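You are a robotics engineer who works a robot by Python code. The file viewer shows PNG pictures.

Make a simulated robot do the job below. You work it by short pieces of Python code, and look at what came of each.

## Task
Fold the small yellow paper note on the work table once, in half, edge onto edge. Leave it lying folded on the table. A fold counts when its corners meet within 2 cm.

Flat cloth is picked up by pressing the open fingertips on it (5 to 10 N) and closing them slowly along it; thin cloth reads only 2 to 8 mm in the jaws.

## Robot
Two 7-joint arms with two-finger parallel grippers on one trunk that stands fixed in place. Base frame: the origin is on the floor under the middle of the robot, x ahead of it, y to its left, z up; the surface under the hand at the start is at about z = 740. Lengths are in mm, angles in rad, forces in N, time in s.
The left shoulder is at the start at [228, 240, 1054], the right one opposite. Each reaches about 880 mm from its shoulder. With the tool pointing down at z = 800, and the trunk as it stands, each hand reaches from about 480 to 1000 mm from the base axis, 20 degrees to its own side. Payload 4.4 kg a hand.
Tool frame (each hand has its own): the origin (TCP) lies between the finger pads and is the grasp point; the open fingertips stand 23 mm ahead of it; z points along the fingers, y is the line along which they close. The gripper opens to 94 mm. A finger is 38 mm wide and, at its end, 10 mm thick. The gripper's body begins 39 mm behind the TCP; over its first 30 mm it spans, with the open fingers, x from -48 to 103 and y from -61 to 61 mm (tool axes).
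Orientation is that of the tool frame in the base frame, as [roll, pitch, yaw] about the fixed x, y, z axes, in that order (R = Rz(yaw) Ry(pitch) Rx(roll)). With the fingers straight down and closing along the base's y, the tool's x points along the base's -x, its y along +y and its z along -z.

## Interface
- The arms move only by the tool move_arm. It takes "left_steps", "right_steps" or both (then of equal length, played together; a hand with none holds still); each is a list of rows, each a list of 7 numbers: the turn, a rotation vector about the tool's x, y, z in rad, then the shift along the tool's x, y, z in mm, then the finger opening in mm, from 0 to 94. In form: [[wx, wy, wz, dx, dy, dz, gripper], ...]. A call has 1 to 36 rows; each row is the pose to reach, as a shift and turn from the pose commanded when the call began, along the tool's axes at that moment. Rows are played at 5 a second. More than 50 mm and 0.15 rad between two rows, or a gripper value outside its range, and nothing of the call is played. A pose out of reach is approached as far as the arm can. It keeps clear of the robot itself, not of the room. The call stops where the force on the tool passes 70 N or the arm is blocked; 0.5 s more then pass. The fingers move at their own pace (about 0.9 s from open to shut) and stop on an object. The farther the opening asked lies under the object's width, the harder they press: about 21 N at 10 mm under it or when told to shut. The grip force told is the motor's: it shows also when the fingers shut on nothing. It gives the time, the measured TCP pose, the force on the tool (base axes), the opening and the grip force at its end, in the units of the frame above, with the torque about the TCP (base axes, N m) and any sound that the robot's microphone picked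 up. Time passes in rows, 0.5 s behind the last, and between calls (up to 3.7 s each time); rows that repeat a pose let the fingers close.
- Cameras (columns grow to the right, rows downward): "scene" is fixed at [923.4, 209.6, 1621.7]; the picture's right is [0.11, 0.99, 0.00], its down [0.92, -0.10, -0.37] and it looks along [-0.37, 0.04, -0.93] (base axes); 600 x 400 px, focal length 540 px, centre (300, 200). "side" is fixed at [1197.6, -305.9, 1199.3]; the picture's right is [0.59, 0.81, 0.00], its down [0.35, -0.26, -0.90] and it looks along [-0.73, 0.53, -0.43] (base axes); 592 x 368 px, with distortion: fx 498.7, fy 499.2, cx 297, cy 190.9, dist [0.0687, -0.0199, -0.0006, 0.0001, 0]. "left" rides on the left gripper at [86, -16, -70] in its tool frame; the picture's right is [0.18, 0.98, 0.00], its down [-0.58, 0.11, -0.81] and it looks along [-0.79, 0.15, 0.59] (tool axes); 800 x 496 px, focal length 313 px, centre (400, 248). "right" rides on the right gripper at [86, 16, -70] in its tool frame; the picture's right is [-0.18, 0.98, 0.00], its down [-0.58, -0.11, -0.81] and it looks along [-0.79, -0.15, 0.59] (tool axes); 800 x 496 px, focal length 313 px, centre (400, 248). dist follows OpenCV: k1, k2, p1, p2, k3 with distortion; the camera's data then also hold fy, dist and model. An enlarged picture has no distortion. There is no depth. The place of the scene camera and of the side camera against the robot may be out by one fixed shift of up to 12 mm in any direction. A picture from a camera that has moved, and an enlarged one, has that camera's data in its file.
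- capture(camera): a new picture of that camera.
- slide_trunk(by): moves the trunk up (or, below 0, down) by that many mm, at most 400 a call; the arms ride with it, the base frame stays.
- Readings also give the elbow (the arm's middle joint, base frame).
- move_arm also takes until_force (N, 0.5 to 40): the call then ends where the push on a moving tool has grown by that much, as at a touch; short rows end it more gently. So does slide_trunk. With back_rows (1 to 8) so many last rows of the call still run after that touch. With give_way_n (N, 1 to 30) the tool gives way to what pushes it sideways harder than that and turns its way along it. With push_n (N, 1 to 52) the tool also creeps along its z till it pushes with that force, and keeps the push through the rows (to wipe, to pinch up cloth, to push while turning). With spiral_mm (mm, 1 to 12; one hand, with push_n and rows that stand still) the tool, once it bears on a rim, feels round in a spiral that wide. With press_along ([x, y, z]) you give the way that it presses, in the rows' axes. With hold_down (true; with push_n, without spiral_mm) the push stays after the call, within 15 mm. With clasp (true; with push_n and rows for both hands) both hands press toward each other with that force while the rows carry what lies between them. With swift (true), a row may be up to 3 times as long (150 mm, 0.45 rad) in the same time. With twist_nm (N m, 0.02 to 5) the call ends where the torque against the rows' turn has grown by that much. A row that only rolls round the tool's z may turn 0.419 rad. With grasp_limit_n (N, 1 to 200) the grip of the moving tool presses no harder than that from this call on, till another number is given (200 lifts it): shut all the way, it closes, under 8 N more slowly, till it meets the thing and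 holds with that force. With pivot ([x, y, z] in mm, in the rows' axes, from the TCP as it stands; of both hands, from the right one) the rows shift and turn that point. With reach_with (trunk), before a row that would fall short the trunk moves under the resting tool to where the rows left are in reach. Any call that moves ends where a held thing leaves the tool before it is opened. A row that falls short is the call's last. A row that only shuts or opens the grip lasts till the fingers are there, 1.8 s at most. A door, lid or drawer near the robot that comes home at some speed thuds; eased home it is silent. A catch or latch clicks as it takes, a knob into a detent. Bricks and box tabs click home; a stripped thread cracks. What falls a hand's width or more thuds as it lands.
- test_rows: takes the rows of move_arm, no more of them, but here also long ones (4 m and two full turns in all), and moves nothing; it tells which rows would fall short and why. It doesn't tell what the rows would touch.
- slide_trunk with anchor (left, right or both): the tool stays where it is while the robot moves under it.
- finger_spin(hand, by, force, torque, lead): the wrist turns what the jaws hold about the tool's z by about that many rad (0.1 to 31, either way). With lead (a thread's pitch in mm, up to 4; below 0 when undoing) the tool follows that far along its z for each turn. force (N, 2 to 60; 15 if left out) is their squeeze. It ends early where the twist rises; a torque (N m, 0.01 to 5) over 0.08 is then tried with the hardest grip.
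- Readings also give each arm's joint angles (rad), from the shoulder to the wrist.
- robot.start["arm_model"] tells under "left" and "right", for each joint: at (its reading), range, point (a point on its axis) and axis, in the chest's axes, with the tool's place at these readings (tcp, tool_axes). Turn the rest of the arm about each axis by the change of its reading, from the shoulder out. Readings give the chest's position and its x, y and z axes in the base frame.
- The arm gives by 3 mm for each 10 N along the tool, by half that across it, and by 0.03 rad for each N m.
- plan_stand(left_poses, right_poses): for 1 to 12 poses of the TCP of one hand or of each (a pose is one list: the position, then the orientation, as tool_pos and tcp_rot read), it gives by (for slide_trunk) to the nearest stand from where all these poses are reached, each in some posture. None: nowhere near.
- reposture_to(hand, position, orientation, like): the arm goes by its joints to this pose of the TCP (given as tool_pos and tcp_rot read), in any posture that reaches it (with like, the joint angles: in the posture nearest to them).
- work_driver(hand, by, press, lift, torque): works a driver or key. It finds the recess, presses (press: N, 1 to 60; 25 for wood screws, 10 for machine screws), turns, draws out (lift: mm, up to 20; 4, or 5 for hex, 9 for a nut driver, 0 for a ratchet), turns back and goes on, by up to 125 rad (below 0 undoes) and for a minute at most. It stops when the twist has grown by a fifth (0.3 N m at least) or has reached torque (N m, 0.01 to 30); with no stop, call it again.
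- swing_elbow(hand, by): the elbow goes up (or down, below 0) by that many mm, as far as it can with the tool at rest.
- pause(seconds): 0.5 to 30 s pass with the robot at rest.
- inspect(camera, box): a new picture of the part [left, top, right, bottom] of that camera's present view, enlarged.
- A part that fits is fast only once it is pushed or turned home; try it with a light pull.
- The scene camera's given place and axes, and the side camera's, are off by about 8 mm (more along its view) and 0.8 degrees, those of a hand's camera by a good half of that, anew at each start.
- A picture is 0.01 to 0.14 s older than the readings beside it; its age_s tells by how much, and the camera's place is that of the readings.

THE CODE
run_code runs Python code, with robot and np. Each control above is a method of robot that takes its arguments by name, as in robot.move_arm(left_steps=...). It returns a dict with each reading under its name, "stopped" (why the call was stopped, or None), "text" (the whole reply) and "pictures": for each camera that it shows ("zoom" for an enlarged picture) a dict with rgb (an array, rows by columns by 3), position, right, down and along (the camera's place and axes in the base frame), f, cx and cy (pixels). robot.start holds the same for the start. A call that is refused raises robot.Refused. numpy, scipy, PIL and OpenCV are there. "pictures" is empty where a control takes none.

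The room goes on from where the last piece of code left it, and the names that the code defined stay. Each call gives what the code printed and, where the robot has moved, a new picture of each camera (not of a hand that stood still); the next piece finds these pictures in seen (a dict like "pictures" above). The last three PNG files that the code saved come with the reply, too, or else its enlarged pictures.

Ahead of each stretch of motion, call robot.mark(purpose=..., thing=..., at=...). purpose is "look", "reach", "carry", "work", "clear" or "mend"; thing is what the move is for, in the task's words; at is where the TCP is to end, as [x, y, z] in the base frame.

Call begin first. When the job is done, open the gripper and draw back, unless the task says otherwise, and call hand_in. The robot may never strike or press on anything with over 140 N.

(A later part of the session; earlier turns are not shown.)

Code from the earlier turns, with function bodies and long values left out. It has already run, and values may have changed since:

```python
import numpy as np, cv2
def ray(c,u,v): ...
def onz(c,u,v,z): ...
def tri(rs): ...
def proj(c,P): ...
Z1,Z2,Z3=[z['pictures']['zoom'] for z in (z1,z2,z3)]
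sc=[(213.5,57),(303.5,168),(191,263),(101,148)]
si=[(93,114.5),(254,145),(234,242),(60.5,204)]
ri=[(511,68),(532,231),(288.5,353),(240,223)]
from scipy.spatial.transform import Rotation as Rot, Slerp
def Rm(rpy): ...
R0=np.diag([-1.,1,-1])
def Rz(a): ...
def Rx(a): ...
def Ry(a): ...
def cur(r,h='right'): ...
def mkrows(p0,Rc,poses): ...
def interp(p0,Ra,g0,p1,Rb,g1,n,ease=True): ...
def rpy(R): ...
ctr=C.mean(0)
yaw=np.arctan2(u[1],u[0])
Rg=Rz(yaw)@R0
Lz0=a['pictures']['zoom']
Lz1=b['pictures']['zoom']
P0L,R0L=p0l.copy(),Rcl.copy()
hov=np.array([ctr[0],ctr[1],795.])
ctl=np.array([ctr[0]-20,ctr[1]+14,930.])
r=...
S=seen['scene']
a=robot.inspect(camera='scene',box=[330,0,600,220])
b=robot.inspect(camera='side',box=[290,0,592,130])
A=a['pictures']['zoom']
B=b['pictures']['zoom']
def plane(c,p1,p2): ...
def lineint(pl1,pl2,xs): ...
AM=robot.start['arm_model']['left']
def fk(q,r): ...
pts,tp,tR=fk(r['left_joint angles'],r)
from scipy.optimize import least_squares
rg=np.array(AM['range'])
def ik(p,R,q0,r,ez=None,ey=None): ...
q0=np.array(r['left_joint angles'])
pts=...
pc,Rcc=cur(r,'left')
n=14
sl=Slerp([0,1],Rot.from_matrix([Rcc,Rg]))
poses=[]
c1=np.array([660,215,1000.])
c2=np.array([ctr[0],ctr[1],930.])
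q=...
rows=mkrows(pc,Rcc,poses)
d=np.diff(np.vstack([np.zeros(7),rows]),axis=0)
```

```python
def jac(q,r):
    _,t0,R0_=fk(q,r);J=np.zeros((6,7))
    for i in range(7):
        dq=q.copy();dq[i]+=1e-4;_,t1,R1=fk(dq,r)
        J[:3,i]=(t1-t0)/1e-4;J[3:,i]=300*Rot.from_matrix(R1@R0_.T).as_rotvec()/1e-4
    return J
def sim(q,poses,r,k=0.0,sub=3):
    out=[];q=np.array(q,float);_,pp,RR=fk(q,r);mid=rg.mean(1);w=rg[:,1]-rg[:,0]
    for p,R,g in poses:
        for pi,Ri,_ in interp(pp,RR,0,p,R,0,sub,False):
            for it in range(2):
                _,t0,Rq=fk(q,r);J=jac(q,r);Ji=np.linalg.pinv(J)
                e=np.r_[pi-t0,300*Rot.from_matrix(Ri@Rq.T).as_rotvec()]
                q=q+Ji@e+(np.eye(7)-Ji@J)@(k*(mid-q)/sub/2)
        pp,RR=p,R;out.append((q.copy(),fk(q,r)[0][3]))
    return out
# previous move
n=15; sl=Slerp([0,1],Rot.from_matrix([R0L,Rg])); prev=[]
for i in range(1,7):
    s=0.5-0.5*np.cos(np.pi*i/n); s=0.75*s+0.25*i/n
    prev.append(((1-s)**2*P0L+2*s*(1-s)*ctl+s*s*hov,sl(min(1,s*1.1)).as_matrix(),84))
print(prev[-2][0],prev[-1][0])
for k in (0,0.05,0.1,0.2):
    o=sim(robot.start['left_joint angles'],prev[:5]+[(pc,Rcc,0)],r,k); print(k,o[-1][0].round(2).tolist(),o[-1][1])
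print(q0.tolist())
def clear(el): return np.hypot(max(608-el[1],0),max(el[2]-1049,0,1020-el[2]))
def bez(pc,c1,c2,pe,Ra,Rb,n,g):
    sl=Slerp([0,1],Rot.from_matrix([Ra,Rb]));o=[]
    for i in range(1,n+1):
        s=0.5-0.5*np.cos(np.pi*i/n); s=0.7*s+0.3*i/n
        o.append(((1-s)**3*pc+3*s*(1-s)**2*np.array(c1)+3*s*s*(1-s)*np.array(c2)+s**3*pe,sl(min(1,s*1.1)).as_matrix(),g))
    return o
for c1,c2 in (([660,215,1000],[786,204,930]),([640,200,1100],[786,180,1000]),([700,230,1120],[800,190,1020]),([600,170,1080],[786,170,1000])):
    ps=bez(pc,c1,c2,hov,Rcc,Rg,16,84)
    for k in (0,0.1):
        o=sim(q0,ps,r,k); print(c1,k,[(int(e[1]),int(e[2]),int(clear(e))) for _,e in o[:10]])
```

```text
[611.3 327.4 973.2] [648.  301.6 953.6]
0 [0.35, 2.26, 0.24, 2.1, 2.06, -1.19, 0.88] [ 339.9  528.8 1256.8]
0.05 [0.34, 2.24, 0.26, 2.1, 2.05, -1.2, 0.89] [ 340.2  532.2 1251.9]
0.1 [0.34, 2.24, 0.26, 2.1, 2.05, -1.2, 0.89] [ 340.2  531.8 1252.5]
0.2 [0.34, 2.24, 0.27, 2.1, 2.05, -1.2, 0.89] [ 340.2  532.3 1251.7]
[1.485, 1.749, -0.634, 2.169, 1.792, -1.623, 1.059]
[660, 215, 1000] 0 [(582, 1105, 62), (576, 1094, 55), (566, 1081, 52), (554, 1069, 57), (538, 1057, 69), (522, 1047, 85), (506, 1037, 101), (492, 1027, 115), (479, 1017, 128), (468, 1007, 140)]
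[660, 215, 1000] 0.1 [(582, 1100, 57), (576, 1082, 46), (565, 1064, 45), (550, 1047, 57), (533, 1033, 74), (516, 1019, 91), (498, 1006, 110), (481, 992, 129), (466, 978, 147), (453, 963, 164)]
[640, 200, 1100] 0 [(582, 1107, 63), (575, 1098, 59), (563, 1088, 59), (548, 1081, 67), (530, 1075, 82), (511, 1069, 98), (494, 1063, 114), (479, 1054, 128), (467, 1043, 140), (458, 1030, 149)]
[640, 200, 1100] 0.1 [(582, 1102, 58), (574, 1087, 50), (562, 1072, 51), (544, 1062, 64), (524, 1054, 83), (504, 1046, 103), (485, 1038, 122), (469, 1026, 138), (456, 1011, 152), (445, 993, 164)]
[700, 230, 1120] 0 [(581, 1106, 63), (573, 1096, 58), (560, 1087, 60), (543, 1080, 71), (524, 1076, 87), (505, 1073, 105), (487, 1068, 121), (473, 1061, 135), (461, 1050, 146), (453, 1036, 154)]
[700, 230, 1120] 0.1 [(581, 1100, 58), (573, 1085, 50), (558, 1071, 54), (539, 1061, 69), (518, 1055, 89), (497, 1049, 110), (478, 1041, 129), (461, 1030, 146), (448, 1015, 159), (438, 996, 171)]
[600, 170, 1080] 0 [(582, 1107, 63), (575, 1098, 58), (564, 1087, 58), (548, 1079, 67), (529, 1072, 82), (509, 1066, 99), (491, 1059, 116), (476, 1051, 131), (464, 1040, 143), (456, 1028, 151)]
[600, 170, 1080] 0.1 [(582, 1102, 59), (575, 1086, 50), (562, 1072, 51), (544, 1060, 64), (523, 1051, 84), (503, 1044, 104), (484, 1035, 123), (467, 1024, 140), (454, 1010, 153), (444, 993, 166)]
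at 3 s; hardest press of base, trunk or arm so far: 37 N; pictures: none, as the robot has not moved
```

```python
for ez in (1050,1100,1150):
    qh,e=ik(hov,Rg,q0,r,ez=ez); print(ez,qh.round(2).tolist(),e)
    for s in np.linspace(0,1,11):
        pts,tp,tR=fk(q0+(qh-q0)*s,r); print('   ',pts[3],int(clear(pts[3])),int(clear(pts[4])),tp,tR[:,2].round(2).tolist())
```

```text
1050 [1.97, 1.11, -1.48, 1.55, 1.57, -1.3, 1.46] 7.292622578251517e-07
    [ 362.2  586.3 1115.6] 70 117 [602.4 338.2 976.6] [-0.01, 0.0, -1.0]
    [ 381.6  580.9 1100.8] 58 110 [625.  329.8 958.9] [-0.01, -0.04, -1.0]
    [ 401.6  573.1 1087.7] 52 108 [646.9 319.4 940.1] [-0.02, -0.08, -1.0]
    [ 421.8  563.2 1076.3] 52 111 [667.7 307.3 920.7] [-0.03, -0.1, -0.99]
    [ 442.1  551.1 1066.8] 59 120 [687.5 293.7 900.8] [-0.04, -0.12, -0.99]
    [ 462.2  537.1 1059.2] 71 133 [706.  278.9 881. ] [-0.05, -0.12, -0.99]
    [ 481.8  521.2 1053.5] 86 149 [723.5 263.5 861.5] [-0.05, -0.11, -0.99]
    [ 500.7  503.6 1049.8] 104 167 [739.9 247.9 842.7] [-0.05, -0.1, -0.99]
    [ 518.6  484.4 1048. ] 123 186 [755.6 232.6 825. ] [-0.04, -0.07, -1.0]
    [ 535.4  463.9 1048.1] 144 206 [770.9 218.  809. ] [-0.02, -0.04, -1.0]
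    [ 550.9  442.1 1050. ] 165 228 [786.1 204.5 795. ] [-0.0, -0.0, -1.0]
1100 [2.18, 1.1, -1.81, 1.54, 1.72, -1.13, 1.45] 9.490172292261038e-07
    [ 362.2  586.3 1115.6] 70 117 [602.4 338.2 976.6] [-0.01, 0.0, -1.0]
    [ 383.1  580.2 1101.6] 59 110 [624.3 325.8 955.7] [-0.03, -0.06, -1.0]
    [ 404.9  571.3 1090.1] 55 110 [645.2 311.1 934.3] [-0.05, -0.11, -0.99]
    [ 427.   559.8 1081.4] 58 115 [665.  294.8 912.6] [-0.06, -0.14, -0.99]
    [ 449.2  546.  1075.5] 67 127 [683.5 277.7 891.2] [-0.08, -0.16, -0.98]
    [ 470.9  530.  1072.6] 81 142 [700.9 260.6 870.3] [-0.09, -0.16, -0.98]
    [ 491.8  512.1 1072.6] 98 159 [717.4 244.4 850.5] [-0.09, -0.16, -0.98]
    [ 511.4  492.4 1075.4] 118 179 [733.6 230.1 832.2] [-0.08, -0.13, -0.99]
    [ 529.5  471.2 1081.1] 140 199 [749.9 218.3 816.3] [-0.07, -0.1, -0.99]
    [ 545.7  448.7 1089.3] 164 220 [767.2 209.6 803.6] [-0.04, -0.05, -1.0]
    [ 559.7  425.2 1100. ] 189 240 [786.1 204.5 795. ] [-0.0, -0.0, -1.0]
1150 [2.39, 1.03, -2.15, 1.54, 1.92, -0.95, 1.39] 1.3399158670306953e-06
    [ 362.2  586.3 1115.6] 70 117 [602.4 338.2 976.6] [-0.01, 0.0, -1.0]
    [ 386.2  578.9 1100.9] 59 111 [623.2 319.3 951.2] [-0.04, -0.08, -1.0]
    [ 411.3  568.  1090. ] 57 113 [642.6 297.7 926. ] [-0.08, -0.15, -0.99]
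    [ 436.7  553.8 1083.3] 64 123 [660.3 274.9 901.4] [-0.11, -0.19, -0.97]
    [ 461.8  536.7 1080.8] 78 138 [676.4 252.3 877.6] [-0.14, -0.22, -0.97]
    [ 485.8  517.  1082.7] 97 158 [691.5 231.7 855.1] [-0.15, -0.22, -0.96]
    [ 508.   495.1 1088.7] 119 179 [706.3 214.8 834.3] [-0.16, -0.21, -0.97]
    [ 527.8  471.4 1098.8] 145 201 [721.9 202.8 816.4] [-0.14, -0.18, -0.97]
    [ 544.7  446.3 1112.6] 173 223 [739.7 196.8 802.6] [-0.12, -0.13, -0.98]
    [ 558.3  420.1 1129.8] 204 245 [760.8 197.4 794.7] [-0.07, -0.07, -1.0]
    [ 568.   393.3 1150. ] 237 268 [786.1 204.5 795. ] [-0.0, -0.0, -1.0]
at 3 s; hardest press of base, trunk or arm so far: 37 N; pictures: none, as the robot has not moved
```

```python
for wp in ([786,204,950],[760,204,1000],[740,200,1030],[720,200,1050],[760,180,1050]):
  for ez in (1200,1250,1300):
    qh,e=ik(np.array(wp,float),Rg,q0,r,ez=ez)
    o=[fk(q0+(qh-q0)*s,r) for s in np.linspace(0,1,11)]
    print(wp,ez,qh.round(2).tolist(),round(e,1),o[-1][0][3],[int(clear(x[0][3])) for x in o],[int(x[0][3][1]) for x in o[:4]])
```

```text
[786, 204, 950] 1200 [2.53, 1.17, -1.95, 1.58, 1.95, -1.28, 1.38] 0.0 [ 533.7  425.4 1200. ] [70, 63, 64, 70, 83, 100, 122, 146, 174, 204, 236] [586, 579, 570, 558]
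[786, 204, 950] 1250 [2.74, 1.07, -2.29, 1.57, 2.16, -1.11, 1.29] 0.0 [ 528.5  391.3 1250. ] [70, 63, 65, 76, 95, 119, 147, 180, 216, 255, 295] [586, 578, 566, 550]
[786, 204, 950] 1300 [2.88, 0.94, -2.57, 1.57, 2.4, -0.97, 1.14] 0.1 [ 523.7  346.8 1288.8] [70, 62, 66, 82, 107, 138, 174, 216, 260, 307, 354] [586, 576, 561, 542]
[760, 204, 1000] 1200 [2.52, 1.25, -1.77, 1.66, 1.92, -1.43, 1.45] 0.0 [ 517.1  448.9 1200. ] [70, 65, 66, 72, 83, 98, 116, 138, 163, 190, 219] [586, 580, 572, 561]
[760, 204, 1000] 1250 [2.75, 1.19, -2.12, 1.66, 2.07, -1.27, 1.38] 0.0 [ 507.5  425.2 1250. ] [70, 65, 68, 78, 94, 115, 140, 169, 201, 235, 271] [586, 579, 569, 556]
[760, 204, 1000] 1300 [2.94, 1.06, -2.45, 1.65, 2.28, -1.1, 1.25] 0.0 [ 497.3  384.  1300. ] [70, 65, 70, 84, 107, 135, 169, 208, 249, 292, 336] [586, 577, 564, 547]
[740, 200, 1030] 1200 [2.51, 1.28, -1.66, 1.72, 1.91, -1.52, 1.5] 0.0 [ 509.1  458.9 1200. ] [70, 66, 67, 73, 83, 97, 115, 135, 159, 184, 212] [586, 580, 572, 563]
[740, 200, 1030] 1250 [2.75, 1.24, -2.01, 1.71, 2.04, -1.36, 1.43] 0.0 [ 496.3  440.2 1250. ] [70, 67, 70, 79, 94, 114, 138, 165, 195, 227, 261] [586, 579, 570, 558]
[740, 200, 1030] 1300 [2.97, 1.14, -2.35, 1.71, 2.22, -1.2, 1.33] 0.0 [ 483.   406.7 1300. ] [70, 66, 72, 85, 106, 133, 165, 201, 240, 280, 321] [586, 578, 566, 551]
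[720, 200, 1050] 1200 [2.5, 1.32, -1.59, 1.77, 1.92, -1.57, 1.55] 0.0 [ 500.7  468.7 1200. ] [70, 67, 68, 74, 83, 97, 113, 133, 155, 179, 205] [586, 580, 573, 564]
[720, 200, 1050] 1250 [2.76, 1.28, -1.95, 1.77, 2.03, -1.42, 1.48] 0.0 [ 485.6  453.  1250. ] [70, 68, 71, 81, 95, 114, 136, 162, 191, 221, 253] [586, 579, 571, 560]
[720, 200, 1050] 1300 [2.97, 1.21, -2.26, 1.77, 2.17, -1.28, 1.39] 0.0 [ 471.7  427.9 1294.6] [70, 68, 73, 86, 106, 130, 160, 193, 229, 266, 304] [586, 578, 567, 554]
[760, 180, 1050] 1200 [2.5, 1.21, -1.6, 1.61, 1.91, -1.57, 1.49] 0.0 [ 526.3  436.3 1200. ] [70, 65, 65, 72, 83, 99, 119, 142, 169, 197, 228] [586, 579, 571, 560]
[760, 180, 1050] 1250 [2.73, 1.17, -1.95, 1.61, 2.06, -1.42, 1.42] 0.0 [ 511.6  419.3 1250. ] [70, 66, 68, 78, 94, 116, 141, 171, 203, 238, 275] [586, 579, 568, 555]
[760, 180, 1050] 1300 [2.94, 1.08, -2.29, 1.6, 2.25, -1.26, 1.31] 0.0 [ 495.6  386.9 1300. ] [70, 65, 70, 85, 107, 135, 169, 207, 248, 291, 334] [586, 577, 564, 548]
at 3 s; hardest press of base, trunk or arm so far: 37 N; pictures: none, as the robot has not moved
```

```python
robot.mark(purpose='mend',thing='left elbow, lifted clear of the window sill',at=pc.tolist())
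r=robot.swing_elbow(hand='left',by=60); print(r['text'])
q0=np.array(r['left_joint angles'])
for ez in (1050,1100,1150):
    qh,e=ik(hov,Rg,np.array([2.18,1.1,-1.81,1.54,1.72,-1.13,1.45]),r,ez=ez); print(ez,qh.round(2).tolist(),e)
    for s in np.linspace(0,1,11):
        pts,tp,tR=fk(q0+(qh-q0)*s,r); print('   ',pts[3],int(clear(pts[3])),tp,tR[:,2].round(2).tolist())
```

```text
t: 5.5
left_tool_pos: [603.6, 337.1, 976.4]
left_tcp_rot: [3.138, -0.007, -2.973]
left_force: [1.0, 0.1, -0.3]
left_ft_torque: [0.01, 0.08, 0.0]
left_finger_gap: 83.8
left_gripper_force: 0.0
left_joint angles: [2.468, 1.808, -1.744, 2.189, 1.806, -1.466, 1.025]
left_elbow: [354.4, 580.1, 1170.4]
right_tool_pos: [618.8, -96.7, 1029.5]
right_tcp_rot: [3.141, -0.002, 3.142]
right_force: [0.7, 0.3, -0.6]
right_ft_torque: [-0.01, 0.08, 0.0]
right_finger_gap: 94.1
right_gripper_force: 0.0
right_joint angles: [1.916, 0.976, -0.742, 2.061, -1.436, 2.004, -1.621]
right_elbow: [566.8, -405.4, 1046.3]
trunk travel left (down, up): [-73.0, 315.0]
chest position: [188.8, 0.1, 1064.7]
chest axes: [[0.7997, -0.0001, -0.6005], [0.0, 1.0, -0.0001], [0.6005, 0.0001, 0.7997]]
hardest press of base, trunk or arm so far: 37 N
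stops so far: 1
1050 [1.96, 1.11, -1.48, 1.55, 1.56, -1.3, 1.46] 2.2702112388353186e-07
    [ 357.2  576.9 1168.9] 123 [604.6 337.1 975.8] [-0.01, 0.0, -1.0]
    [ 381.7  567.3 1169.4] 127 [629.6 330.8 967.6] [-0.0, 0.02, -1.0]
    [ 405.8  556.7 1166.7] 128 [653.9 322.5 957.2] [0.01, 0.03, -1.0]
    [ 429.3  545.  1161.2] 128 [676.9 312.4 944.6] [0.01, 0.04, -1.0]
    [ 451.9  532.5 1152.7] 128 [698.7 300.7 929.6] [0.02, 0.04, -1.0]
    [ 473.2  519.2 1141.4] 128 [718.7 287.4 912.3] [0.02, 0.04, -1.0]
    [ 492.9  505.1 1127.5] 129 [736.9 272.7 892.9] [0.02, 0.04, -1.0]
    [ 510.9  490.4 1111.2] 133 [753.  257.  871.3] [0.02, 0.03, -1.0]
    [ 526.8  475.  1092.7] 139 [766.6 240.2 847.6] [0.01, 0.03, -1.0]
    [ 540.4  459.2 1072.2] 150 [777.7 222.6 822.2] [0.01, 0.01, -1.0]
    [ 551.6  442.9 1050. ] 165 [786.1 204.5 795. ] [-0.0, 0.0, -1.0]
1100 [2.17, 1.1, -1.8, 1.55, 1.72, -1.13, 1.45] 1.0870228949545534e-08
    [ 357.2  576.9 1168.9] 123 [604.6 337.1 975.8] [-0.01, 0.0, -1.0]
    [ 381.7  566.9 1170.5] 128 [628.2 328.6 964.8] [-0.01, 0.0, -1.0]
    [ 405.8  555.7 1170. ] 131 [651. 319. 952.] [-0.01, 0.0, -1.0]
    [ 429.2  543.1 1167.5] 135 [672.8 308.3 937.4] [-0.01, 0.0, -1.0]
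    [ 451.9  529.4 1163.1] 138 [693.6 296.5 921.1] [-0.02, 0.0, -1.0]
    [ 473.5  514.6 1156.8] 142 [713.  283.6 903.3] [-0.01, 0.0, -1.0]
    [ 493.9  498.7 1148.7] 147 [731.  269.7 884. ] [-0.01, 0.0, -1.0]
    [ 513.   481.8 1138.8] 154 [747.4 254.8 863.4] [-0.01, 0.0, -1.0]
    [ 530.5  464.  1127.3] 163 [762.2 239.  841.6] [-0.01, 0.0, -1.0]
    [ 546.5  445.5 1114.3] 175 [775.1 222.2 818.7] [-0.0, 0.0, -1.0]
    [ 560.6  426.2 1100. ] 188 [786.1 204.5 795. ] [-0.0, 0.0, -1.0]
1150 [2.38, 1.03, -2.14, 1.54, 1.91, -0.95, 1.4] 3.537374084603999e-07
    [ 357.2  576.9 1168.9] 123 [604.6 337.1 975.8] [-0.01, 0.0, -1.0]
    [ 383.7  565.7 1171.9] 129 [626.7 324.3 961.2] [-0.03, -0.02, -1.0]
    [ 409.4  552.6 1173.8] 136 [647.8 311.2 945.4] [-0.04, -0.03, -1.0]
    [ 434.1  537.8 1174.5] 143 [668.  298.  928.3] [-0.05, -0.04, -1.0]
    [ 457.7  521.4 1174.1] 152 [687.3 284.7 910.2] [-0.06, -0.04, -1.0]
    [ 480.1  503.4 1172.6] 161 [705.7 271.4 891.4] [-0.06, -0.04, -1.0]
    [ 501.1  484.  1170.1] 173 [723.2 258.2 872. ] [-0.06, -0.04, -1.0]
    [ 520.6  463.3 1166.5] 186 [739.9 245.  852.4] [-0.05, -0.03, -1.0]
    [ 538.5  441.4 1161.9] 201 [755.9 231.7 832.9] [-0.04, -0.02, -1.0]
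    [ 554.7  418.4 1156.4] 217 [771.2 218.3 813.7] [-0.02, -0.01, -1.0]
    [ 569.1  394.5 1150. ] 236 [786.1 204.5 795. ] [-0.0, 0.0, -1.0]
at 5 s; hardest press of base, trunk or arm so far: 37 N; pictures: scene, side
```

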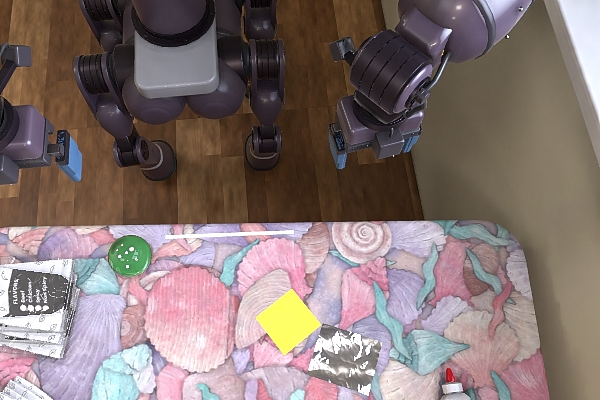

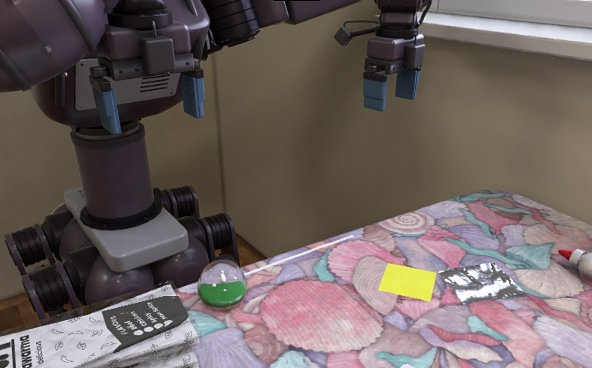

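```python
qh,e=ik(hov,Rg,np.array([2.18,1.1,-1.81,1.54,1.72,-1.13,1.45]),r,ez=1090)
robot.mark(purpose='reach',thing='yellow paper note',at=hov.tolist())
r=robot.reposture_to(hand='left',position=hov.tolist(),orientation=rpy(Rg),like=qh.tolist()); print(r['text'])
cmdp,cmdR=hov.copy(),Rg.copy()
```

```text
t: 8.0
left_tool_pos: [785.8, 203.5, 795.4]
left_tcp_rot: [3.139, 0.005, -2.569]
left_force: [-0.8, 0.2, 0.3]
left_ft_torque: [0.01, 0.0, 0.03]
left_finger_gap: 83.8
left_gripper_force: 0.1
left_joint angles: [2.089, 1.11, -1.674, 1.545, 1.653, -1.203, 1.454]
left_elbow: [557.6, 433.2, 1080.5]
right_tool_pos: [616.5, -96.5, 1029.7]
right_tcp_rot: [3.141, 0.0, 3.142]
right_force: [0.7, 0.1, -0.1]
right_ft_torque: [-0.02, 0.01, -0.02]
right_finger_gap: 94.1
right_gripper_force: 0.1
right_joint angles: [1.923, 0.976, -0.738, 2.061, -1.433, 2.007, -1.618]
right_elbow: [572.3, -405.5, 1040.3]
trunk travel left (down, up): [-73.0, 315.0]
chest position: [186.4, 0.2, 1063.8]
chest axes: [[0.7976, -0.0001, -0.6032], [0.0001, 1.0, 0.0], [0.6032, 0.0, 0.7976]]
hardest press of base, trunk or arm so far: 37 N
stops so far: 1
at 8 s; hardest press of base, trunk or arm so far: 37 N; pictures: scene, left, side
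```

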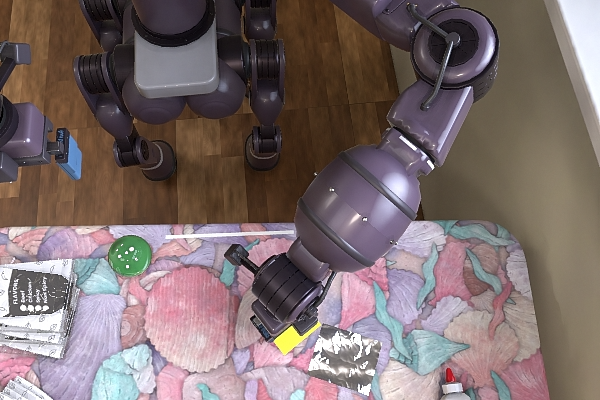

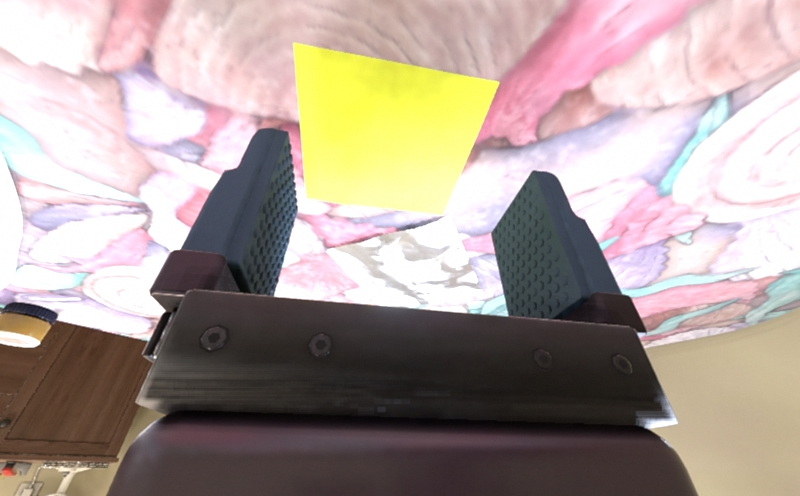

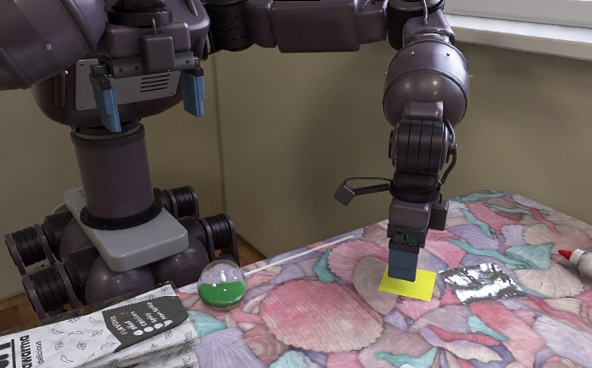

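```python
a=robot.inspect(camera='left',box=[240,25,580,250]); A=a['pictures']['zoom']
print({k:v for k,v in A.items() if k!='rgb'})
b=robot.inspect(camera='right',box=[590,30,800,190]); B=b['pictures']['zoom']
c=robot.inspect(camera='side',box=[350,220,480,315]); Cc=c['pictures']['zoom']
```

```text
{'position': array([723.4, 144.9, 864.6]), 'right': array([-0.7,  0.7,  0. ]), 'down': array([0.4, 0.4, 0.8]), 'along': array([ 0.6,  0.6, -0.6]), 'f': 689.3, 'cx': 378.0, 'cy': 491.6, 'age_s': 0.04}
at 8 s; hardest press of base, trunk or arm so far: 37 N; pictures: 032_zoom.png, 033_zoom.png, 034_zoom.png
```

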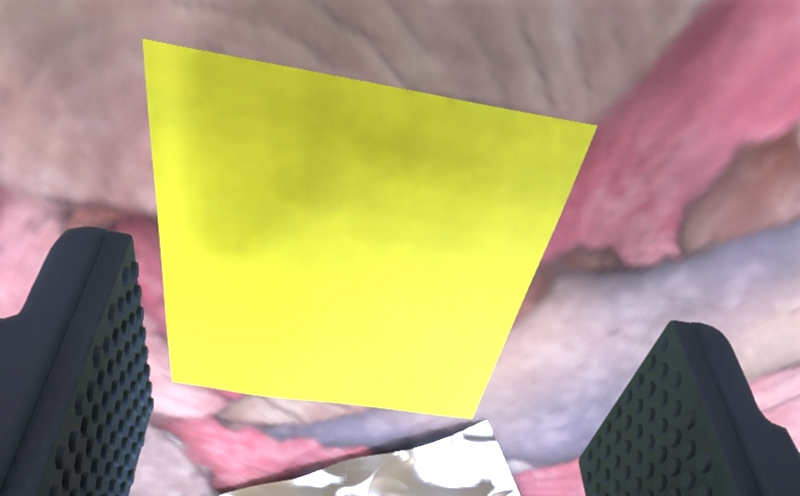

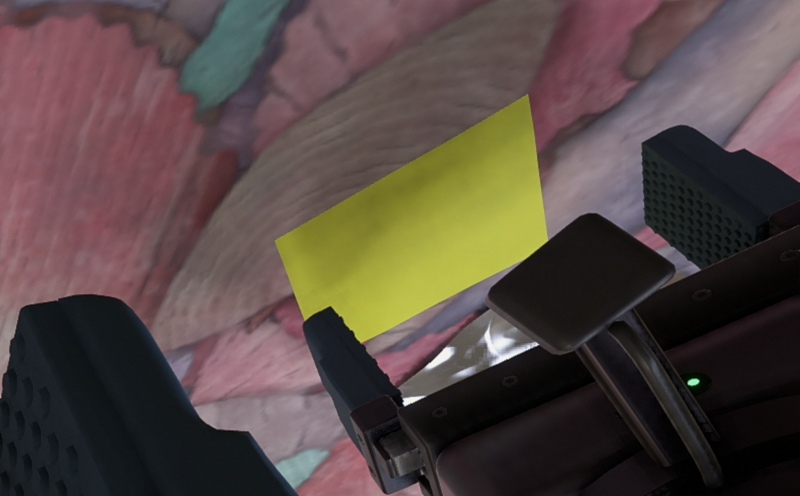

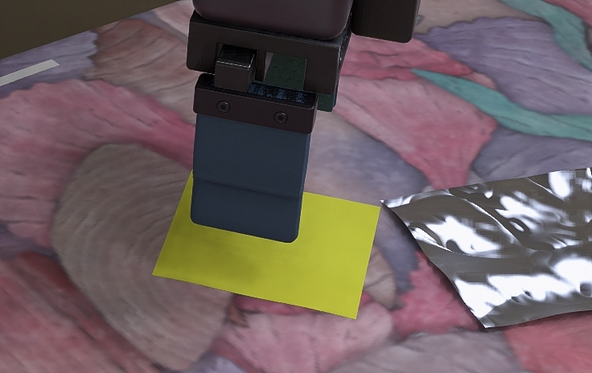

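```python
np.set_printoptions(precision=2,suppress=True)
pc,Rcc=cur(r,'left')
def tocam(c,p,R): return dict(c,position=R.T@(c['position']-p),right=R.T@c['right'],down=R.T@c['down'],along=R.T@c['along'])
At=tocam(A,pc,Rcc); Z0=tocam(Lz0,P0L,R0L); Z1t=tocam(Lz1,P0L,R0L)
def adj(c,x):
    Rr=Rot.from_rotvec(x[3:6]).as_matrix()
    return dict(c,position=c['position']+x[:3],right=Rr@c['right'],down=Rr@c['down'],along=Rr@c['along'])
notepx=[(596.5,126),(473.5,419),(172,382),(143,39)]  # A,B,C,D
def res(x):
    w=x[6]; e=[]
    for cam,P,px in((At,[w,-41.9,23],(131,236)),(At,[-w,-41.9,23],(153,407)),(At,[w,41.9,23],(672,321)),(At,[-w,41.9,23],(580,461)),
                    (Z0,[w,-47.1,23],(481,48)),(Z0,[-w,-47.1,23],(512,238)),(Z1t,[w,47.1,23],(340,56)),(Z1t,[-w,47.1,23],(230,211))):
        e+=list((proj(adj(cam,x),P)-px)/3)
    cx,cy,cz,th,s=x[7:12]
    for (sx,sy),px in zip(((-1,1),(1,1),(1,-1),(-1,-1)),notepx):
        P=np.array([cx,cy,cz])+Rz(th)@np.array([sx*s/2,sy*s/2,0])
        e+=list((proj(adj(At,x),Rcc.T@(P-pc))-px)/1.5)
    e+=list(x[:3]/4)+list(x[3:6]/0.008)+[(s-76.2)/0.7,(w-18)/1.5]
    return np.array(e)
s=least_squares(res,np.r_[np.zeros(6),18,ctr,yaw,76]); X=s.x
print(X[:3],X[3:6]*1000,X[6],X[7:10],np.degrees(X[10]),X[11]); print(s.fun)
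print('note in tool',Rcc.T@(X[7:10]-pc))
```

```text
[-4.24 -2.47  4.53] [ 7.53 -0.08  4.49] 17.995936223374542 [798.36 201.36 738.35] 33.14535346360914 76.2000000185854
[ 1.98 -2.56  1.   -1.46  3.06 -1.74  2.15 -1.25 -1.37  2.03 -0.98  2.02
 -3.29  1.8  -2.    0.45  0.36 -0.04 -0.64  0.15  0.57 -0.29 -0.31  0.14
 -1.06 -0.62  1.13  0.94 -0.01  0.56  0.   -0.  ]
note in tool [-9.11 -8.76 57.07]
at 8 s; hardest press of base, trunk or arm so far: 37 N; pictures: none, as the robot has not moved
```

```python
pr,Rr_=cur(r,'right'); pr0,Rr0=cur(robot.start,'right')
Bt=tocam(B,pr,Rr_); Z3t=tocam(Z3,pr0,Rr0)
sq=((-1,1),(1,1),(1,-1),(-1,-1))
def res(x):
    xl,xr,xs,xd=x[0:6],x[6:12],x[12:18],x[18:24]; cx,cy,cz,th,s,w,dg=x[24:31]; e=[]
    for cam,P,px in((At,[w,-41.9-dg,23],(131,236)),(At,[-w,-41.9-dg,23],(153,407)),(At,[w,41.9+dg,23],(672,321)),(At,[-w,41.9+dg,23],(580,461)),
                    (Z0,[w,-47.1-dg,23],(481,48)),(Z0,[-w,-47.1-dg,23],(512,238)),(Z1t,[w,47.1+dg,23],(340,56)),(Z1t,[-w,47.1+dg,23],(230,211))):
        e+=list((proj(adj(cam,xl),P)-px)/3)
    W=lambda P:pc+Rcc@np.array(P)
    e+=list((proj(adj(Bt,xr),Rr_.T@(W([w,41.9+dg,23])-pr))-(643,143))/4)
    e+=list((proj(adj(Bt,xr),Rr_.T@(W([-w,41.9+dg,23])-pr))-(645,225))/4)
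    e+=list((proj(adj(Cc,xd),W([0,-51,23]))-(244.5,235))/3)
    for i,(sx,sy) in enumerate(sq):
        P=np.array([cx,cy,cz])+Rz(th)@np.array([sx*s/2,sy*s/2,0])
        e+=list((proj(adj(At,xl),Rcc.T@(P-pc))-notepx[i])/1.5)
        e+=list((proj(adj(Z1,xs),P)-sc[i])/1.0)+list((proj(adj(Z2,xd),P)-si[i])/1.0)+list((proj(adj(Z3t,xr),Rr0.T@(P-pr0))-ri[i])/1.5)
    e+=list(xl[:3]/3)+list(xl[3:]/0.006)+list(xr[:3]/3)+list(xr[3:]/0.006)+list(xs[:3]/7)+list(xs[3:]/0.01)+list(xd[:3]/7)+list(xd[3:]/0.01)+[(w-18)/1.5,dg/2]
    return np.array(e)
s=least_squares(res,np.r_[np.zeros(24),ctr,yaw,76,18,0],x_scale='jac'); X=s.x
for i in range(4): print(X[6*i:6*i+3],X[6*i+3:6*i+6]*1000)
print(X[24:27],np.degrees(X[27]),X[28:]); print(s.fun[:54])
print('note in tool',Rcc.T@(X[24:27]-pc)); print(np.sqrt(np.diag(np.linalg.inv(s.jac.T@s.jac)))[24:])
```

```text
[-0.99 -3.37  0.93] [4.97 0.87 3.98]
[-3.62 -3.06  1.53] [ 8.27 -7.25  0.02]
[ 5.09 -2.55  2.57] [-5.18 -8.26  2.28]
[ 0.96 -2.27 -0.57] [-3.11 -0.21 -8.25]
[795.15 198.63 742.89] 33.11040466136088 [75.58 18.72  1.8 ]
[ 1.51 -2.3   0.59 -1.21  2.86 -1.66  2.02 -1.21 -1.28  2.18 -0.96  2.24
 -3.63  1.61 -2.28  0.33  0.12 -1.46  0.52 -1.42 -0.31 -0.16  0.74 -0.22
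 -0.54  0.1   0.41 -0.51 -0.72  0.78 -0.56  0.08  0.49  0.12  0.1   0.52
  0.2   0.16  0.54 -0.14  0.03  0.17 -0.   -0.31  0.18 -0.2   0.05 -0.08
 -0.02 -0.35 -0.35  0.37  0.05  0.37]
note in tool [-4.96 -9.3  52.51]
[0.57 0.53 0.86 0.   0.39 0.27 0.42]
at 8 s; hardest press of base, trunk or arm so far: 37 N; pictures: none, as the robot has not moved
```

```python
ctr=np.array([795.6,199.1,742.5]); yaw=np.radians(33.1); Rg=Rz(yaw)@R0
poses=[]
for z,f in ((791,0.3),(786,0.62),(781,0.88),(776,1),(772,1),(769.5,1),(767.5,1),(766,1),(764.5,1),(763,1),(761.5,1),(760,1),(758.5,1),(757,1)):
    poses.append((np.array([*(cmdp[:2]+(ctr[:2]-cmdp[:2])*f),z]),Rg,84))
robot.mark(purpose='reach',thing='yellow paper note',at=[ctr[0],ctr[1],765.])
r=robot.move_arm(left_steps=mkrows(cmdp,cmdR,poses),until_force=3); 
def show(r): print('\n'.join(l for l in r['text'].split('\n') if not l.startswith(('right_','chest','trunk'))))
show(r)
a=robot.inspect(camera='left',box=[200,30,620,300]); c=robot.inspect(camera='side',box=[350,220,480,315])
```

```text
t: 11.0
left_tool_pos: [795.0, 200.1, 763.4]
left_tcp_rot: [-3.141, -0.001, -2.566]
left_force: [0.3, -1.0, 0.8]
left_ft_torque: [0.01, 0.03, 0.02]
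left_finger_gap: 83.8
left_gripper_force: 0.0
left_joint angles: [2.039, 1.056, -1.669, 1.47, 1.635, -1.168, 1.436]
left_elbow: [567.0, 418.1, 1058.6]
left joints allow a turn about the tool's z of: [4.363, -1.571]
hardest press of base, trunk or arm so far: 37 N
stops so far: 1
stopped in row 12 (left hand): the force on the tool changed by as much as was asked; the commanded pose now lies on the row's line, as far along as the tool got
at 11 s; hardest press of base, trunk or arm so far: 37 N; pictures: scene, left, side, 036_zoom.png, 037_zoom.png
```

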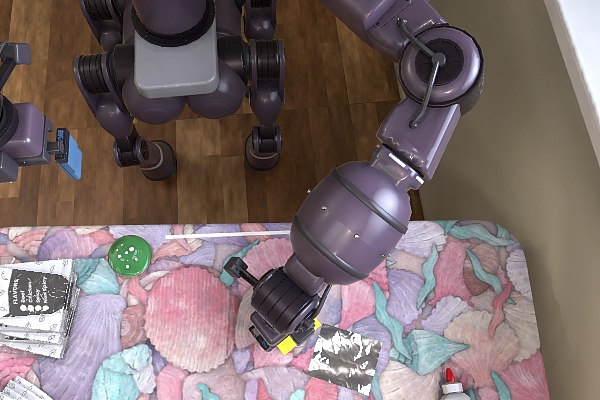

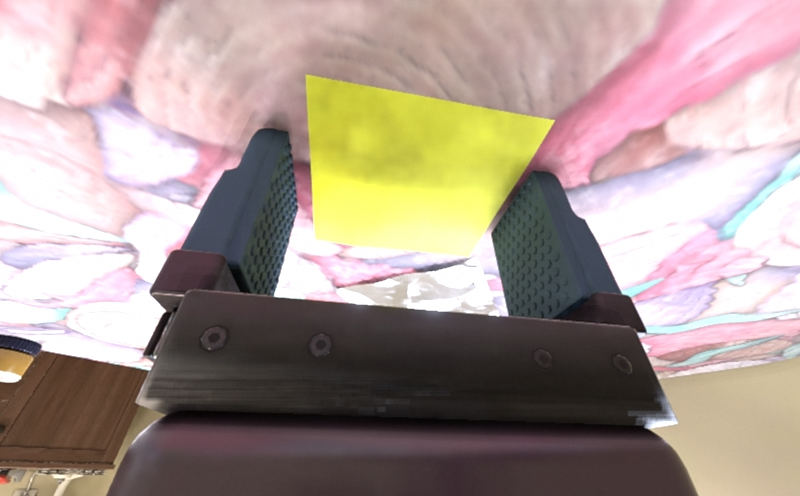

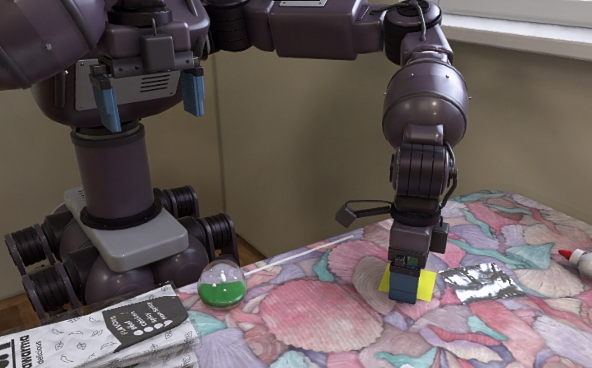

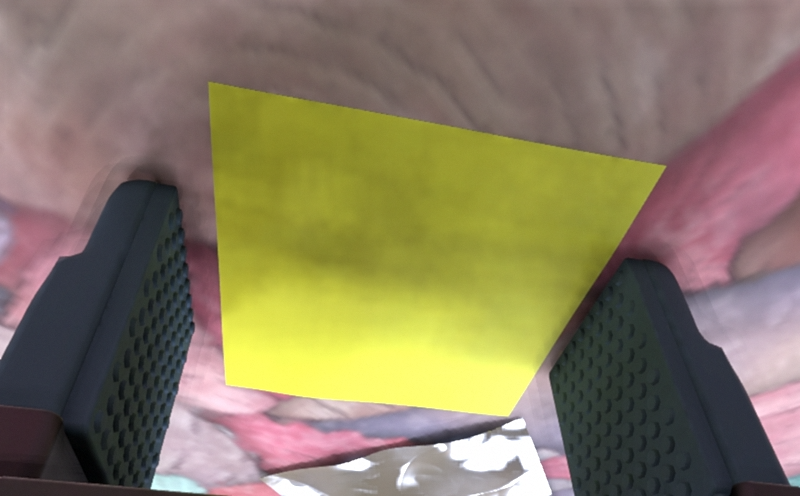

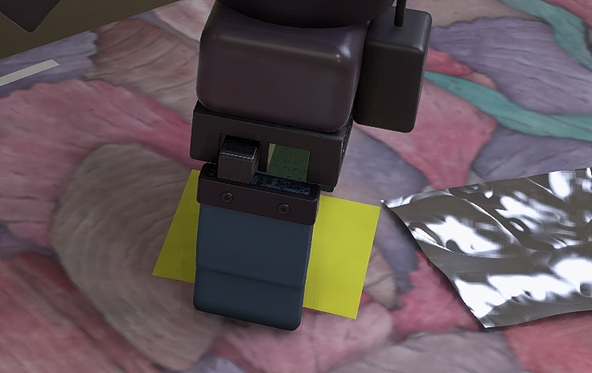

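```python
robot.mark(purpose='work',thing='yellow paper note',at=[ctr[0],ctr[1],763.])
gs=[84,84,84]+[84-3.25*i for i in range(1,9)]
r=robot.move_arm(left_steps=[[0,0,0,0,0,0,g] for g in gs],push_n=5); show(r)
a=robot.inspect(camera='left',box=[200,30,620,300]); c=robot.inspect(camera='side',box=[350,220,480,315])
```

```text
t: 19.3
left_tool_pos: [794.7, 200.1, 763.4]
left_tcp_rot: [-3.141, -0.001, -2.566]
left_force: [-2.6, 0.3, 4.0]
left_mean force: [-0.3, -0.62, 5.0]
left_ft_torque: [-0.04, -0.01, -0.01]
left_finger_gap: 57.7
left_gripper_force: 0.1
left_joint angles: [2.033, 1.056, -1.66, 1.468, 1.632, -1.171, 1.435]
left_elbow: [564.4, 420.3, 1059.7]
left joints allow a turn about the tool's z of: [4.363, -1.571]
hardest press of base, trunk or arm so far: 37 N
stops so far: 1
at 19 s; hardest press of base, trunk or arm so far: 37 N; pictures: scene, left, side, 040_zoom.png, 041_zoom.png
```

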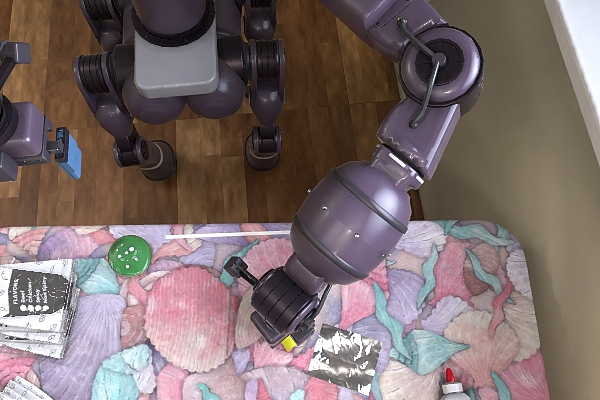

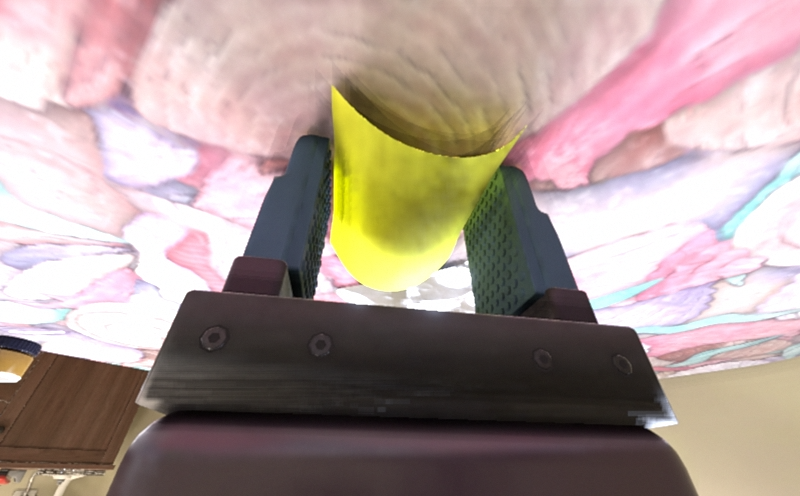

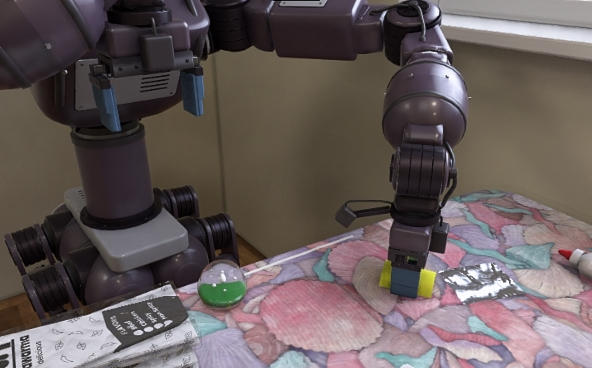

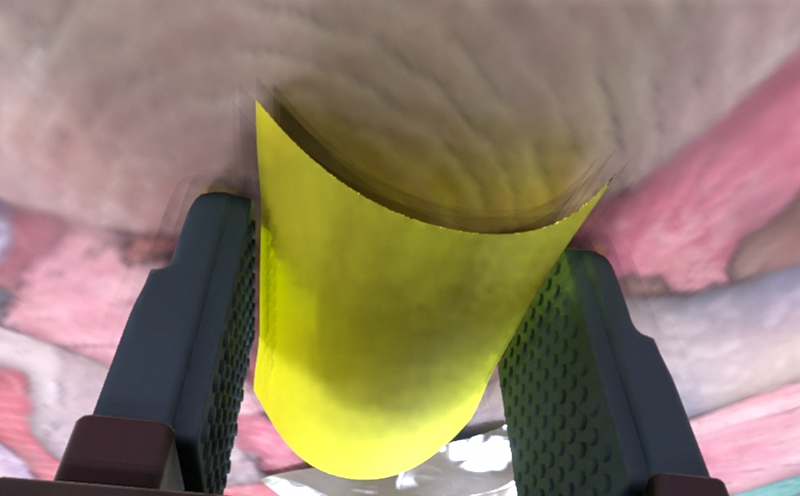

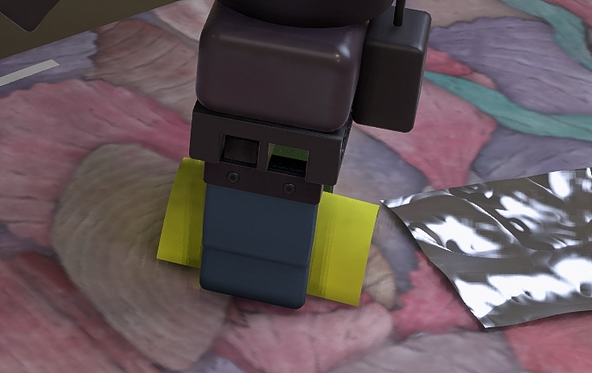

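```python
gs=[52,46,40,34,28,22,16]
r=robot.move_arm(left_steps=[[0,0,0,0,0,0,g] for g in gs],push_n=4); show(r)
a=robot.inspect(camera='left',box=[250,60,580,330]); c=robot.inspect(camera='side',box=[350,220,480,315])
```

```text
t: 29.4
left_tool_pos: [796.2, 198.3, 762.1]
left_tcp_rot: [3.141, 0.002, -2.568]
left_force: [0.6, 0.1, 3.7]
left_mean force: [-0.26, -0.01, 3.92]
left_ft_torque: [-0.02, 0.06, 0.0]
left_finger_gap: 16.2
left_gripper_force: 0.0
left_joint angles: [2.026, 1.054, -1.651, 1.468, 1.627, -1.175, 1.435]
left_elbow: [562.1, 419.7, 1053.6]
left joints allow a turn about the tool's z of: [4.363, -1.571]
hardest press of base, trunk or arm so far: 37 N
stops so far: 1
at 29 s; hardest press of base, trunk or arm so far: 37 N; pictures: scene, left, side, 044_zoom.png, 045_zoom.png
```

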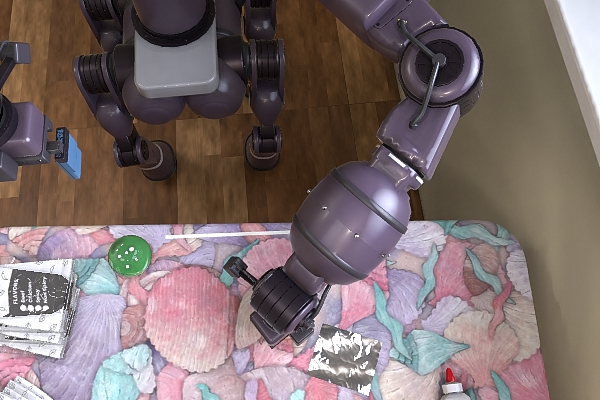

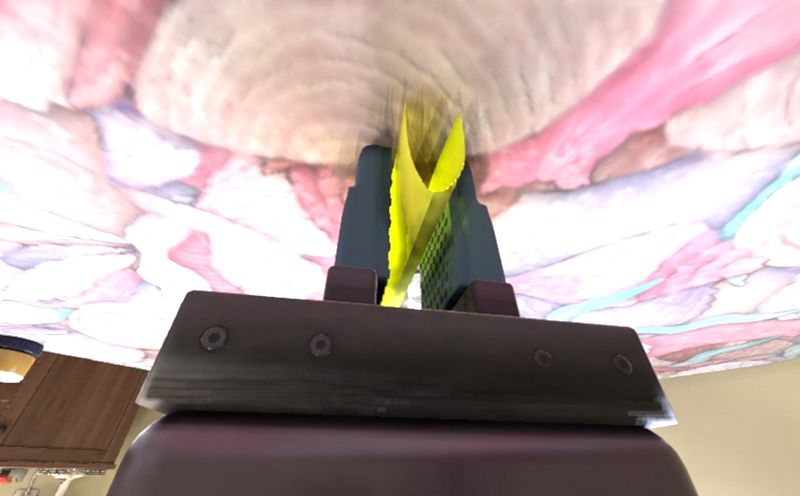

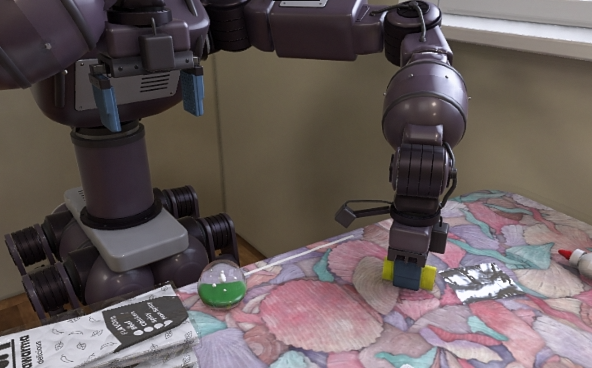

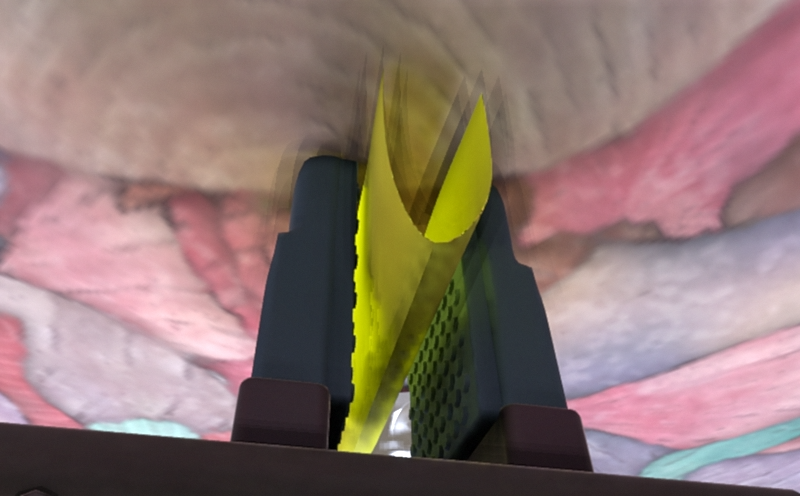

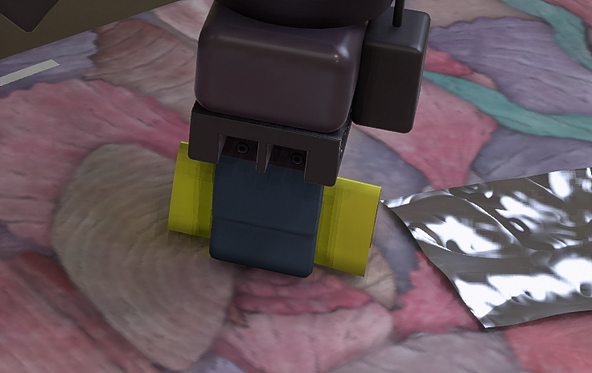

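```python
r=robot.move_arm(left_steps=[[0,0,-0,0,0,-0.7,g] for g in (11,6,0,0,0)]); show(r)
a=robot.inspect(camera='left',box=[320,80,520,320]); c=robot.inspect(camera='side',box=[350,220,480,315])
```

```text
t: 31.3
left_tool_pos: [796.0, 198.6, 762.1]
left_tcp_rot: [3.141, 0.002, -2.568]
left_force: [1.4, 1.0, 3.2]
left_mean force: [0.05, 0.4, 3.03]
left_ft_torque: [0.02, 0.0, -0.01]
left_finger_gap: 1.8
left_gripper_force: 20.2
left_joint angles: [2.028, 1.056, -1.651, 1.47, 1.627, -1.176, 1.436]
left_elbow: [562.1, 419.7, 1053.6]
left joints allow a turn about the tool's z of: [4.363, -1.571]
hardest press of base, trunk or arm so far: 37 N
stops so far: 1
at 31 s; hardest press of base, trunk or arm so far: 37 N; pictures: scene, left, side, 048_zoom.png, 049_zoom.png
```

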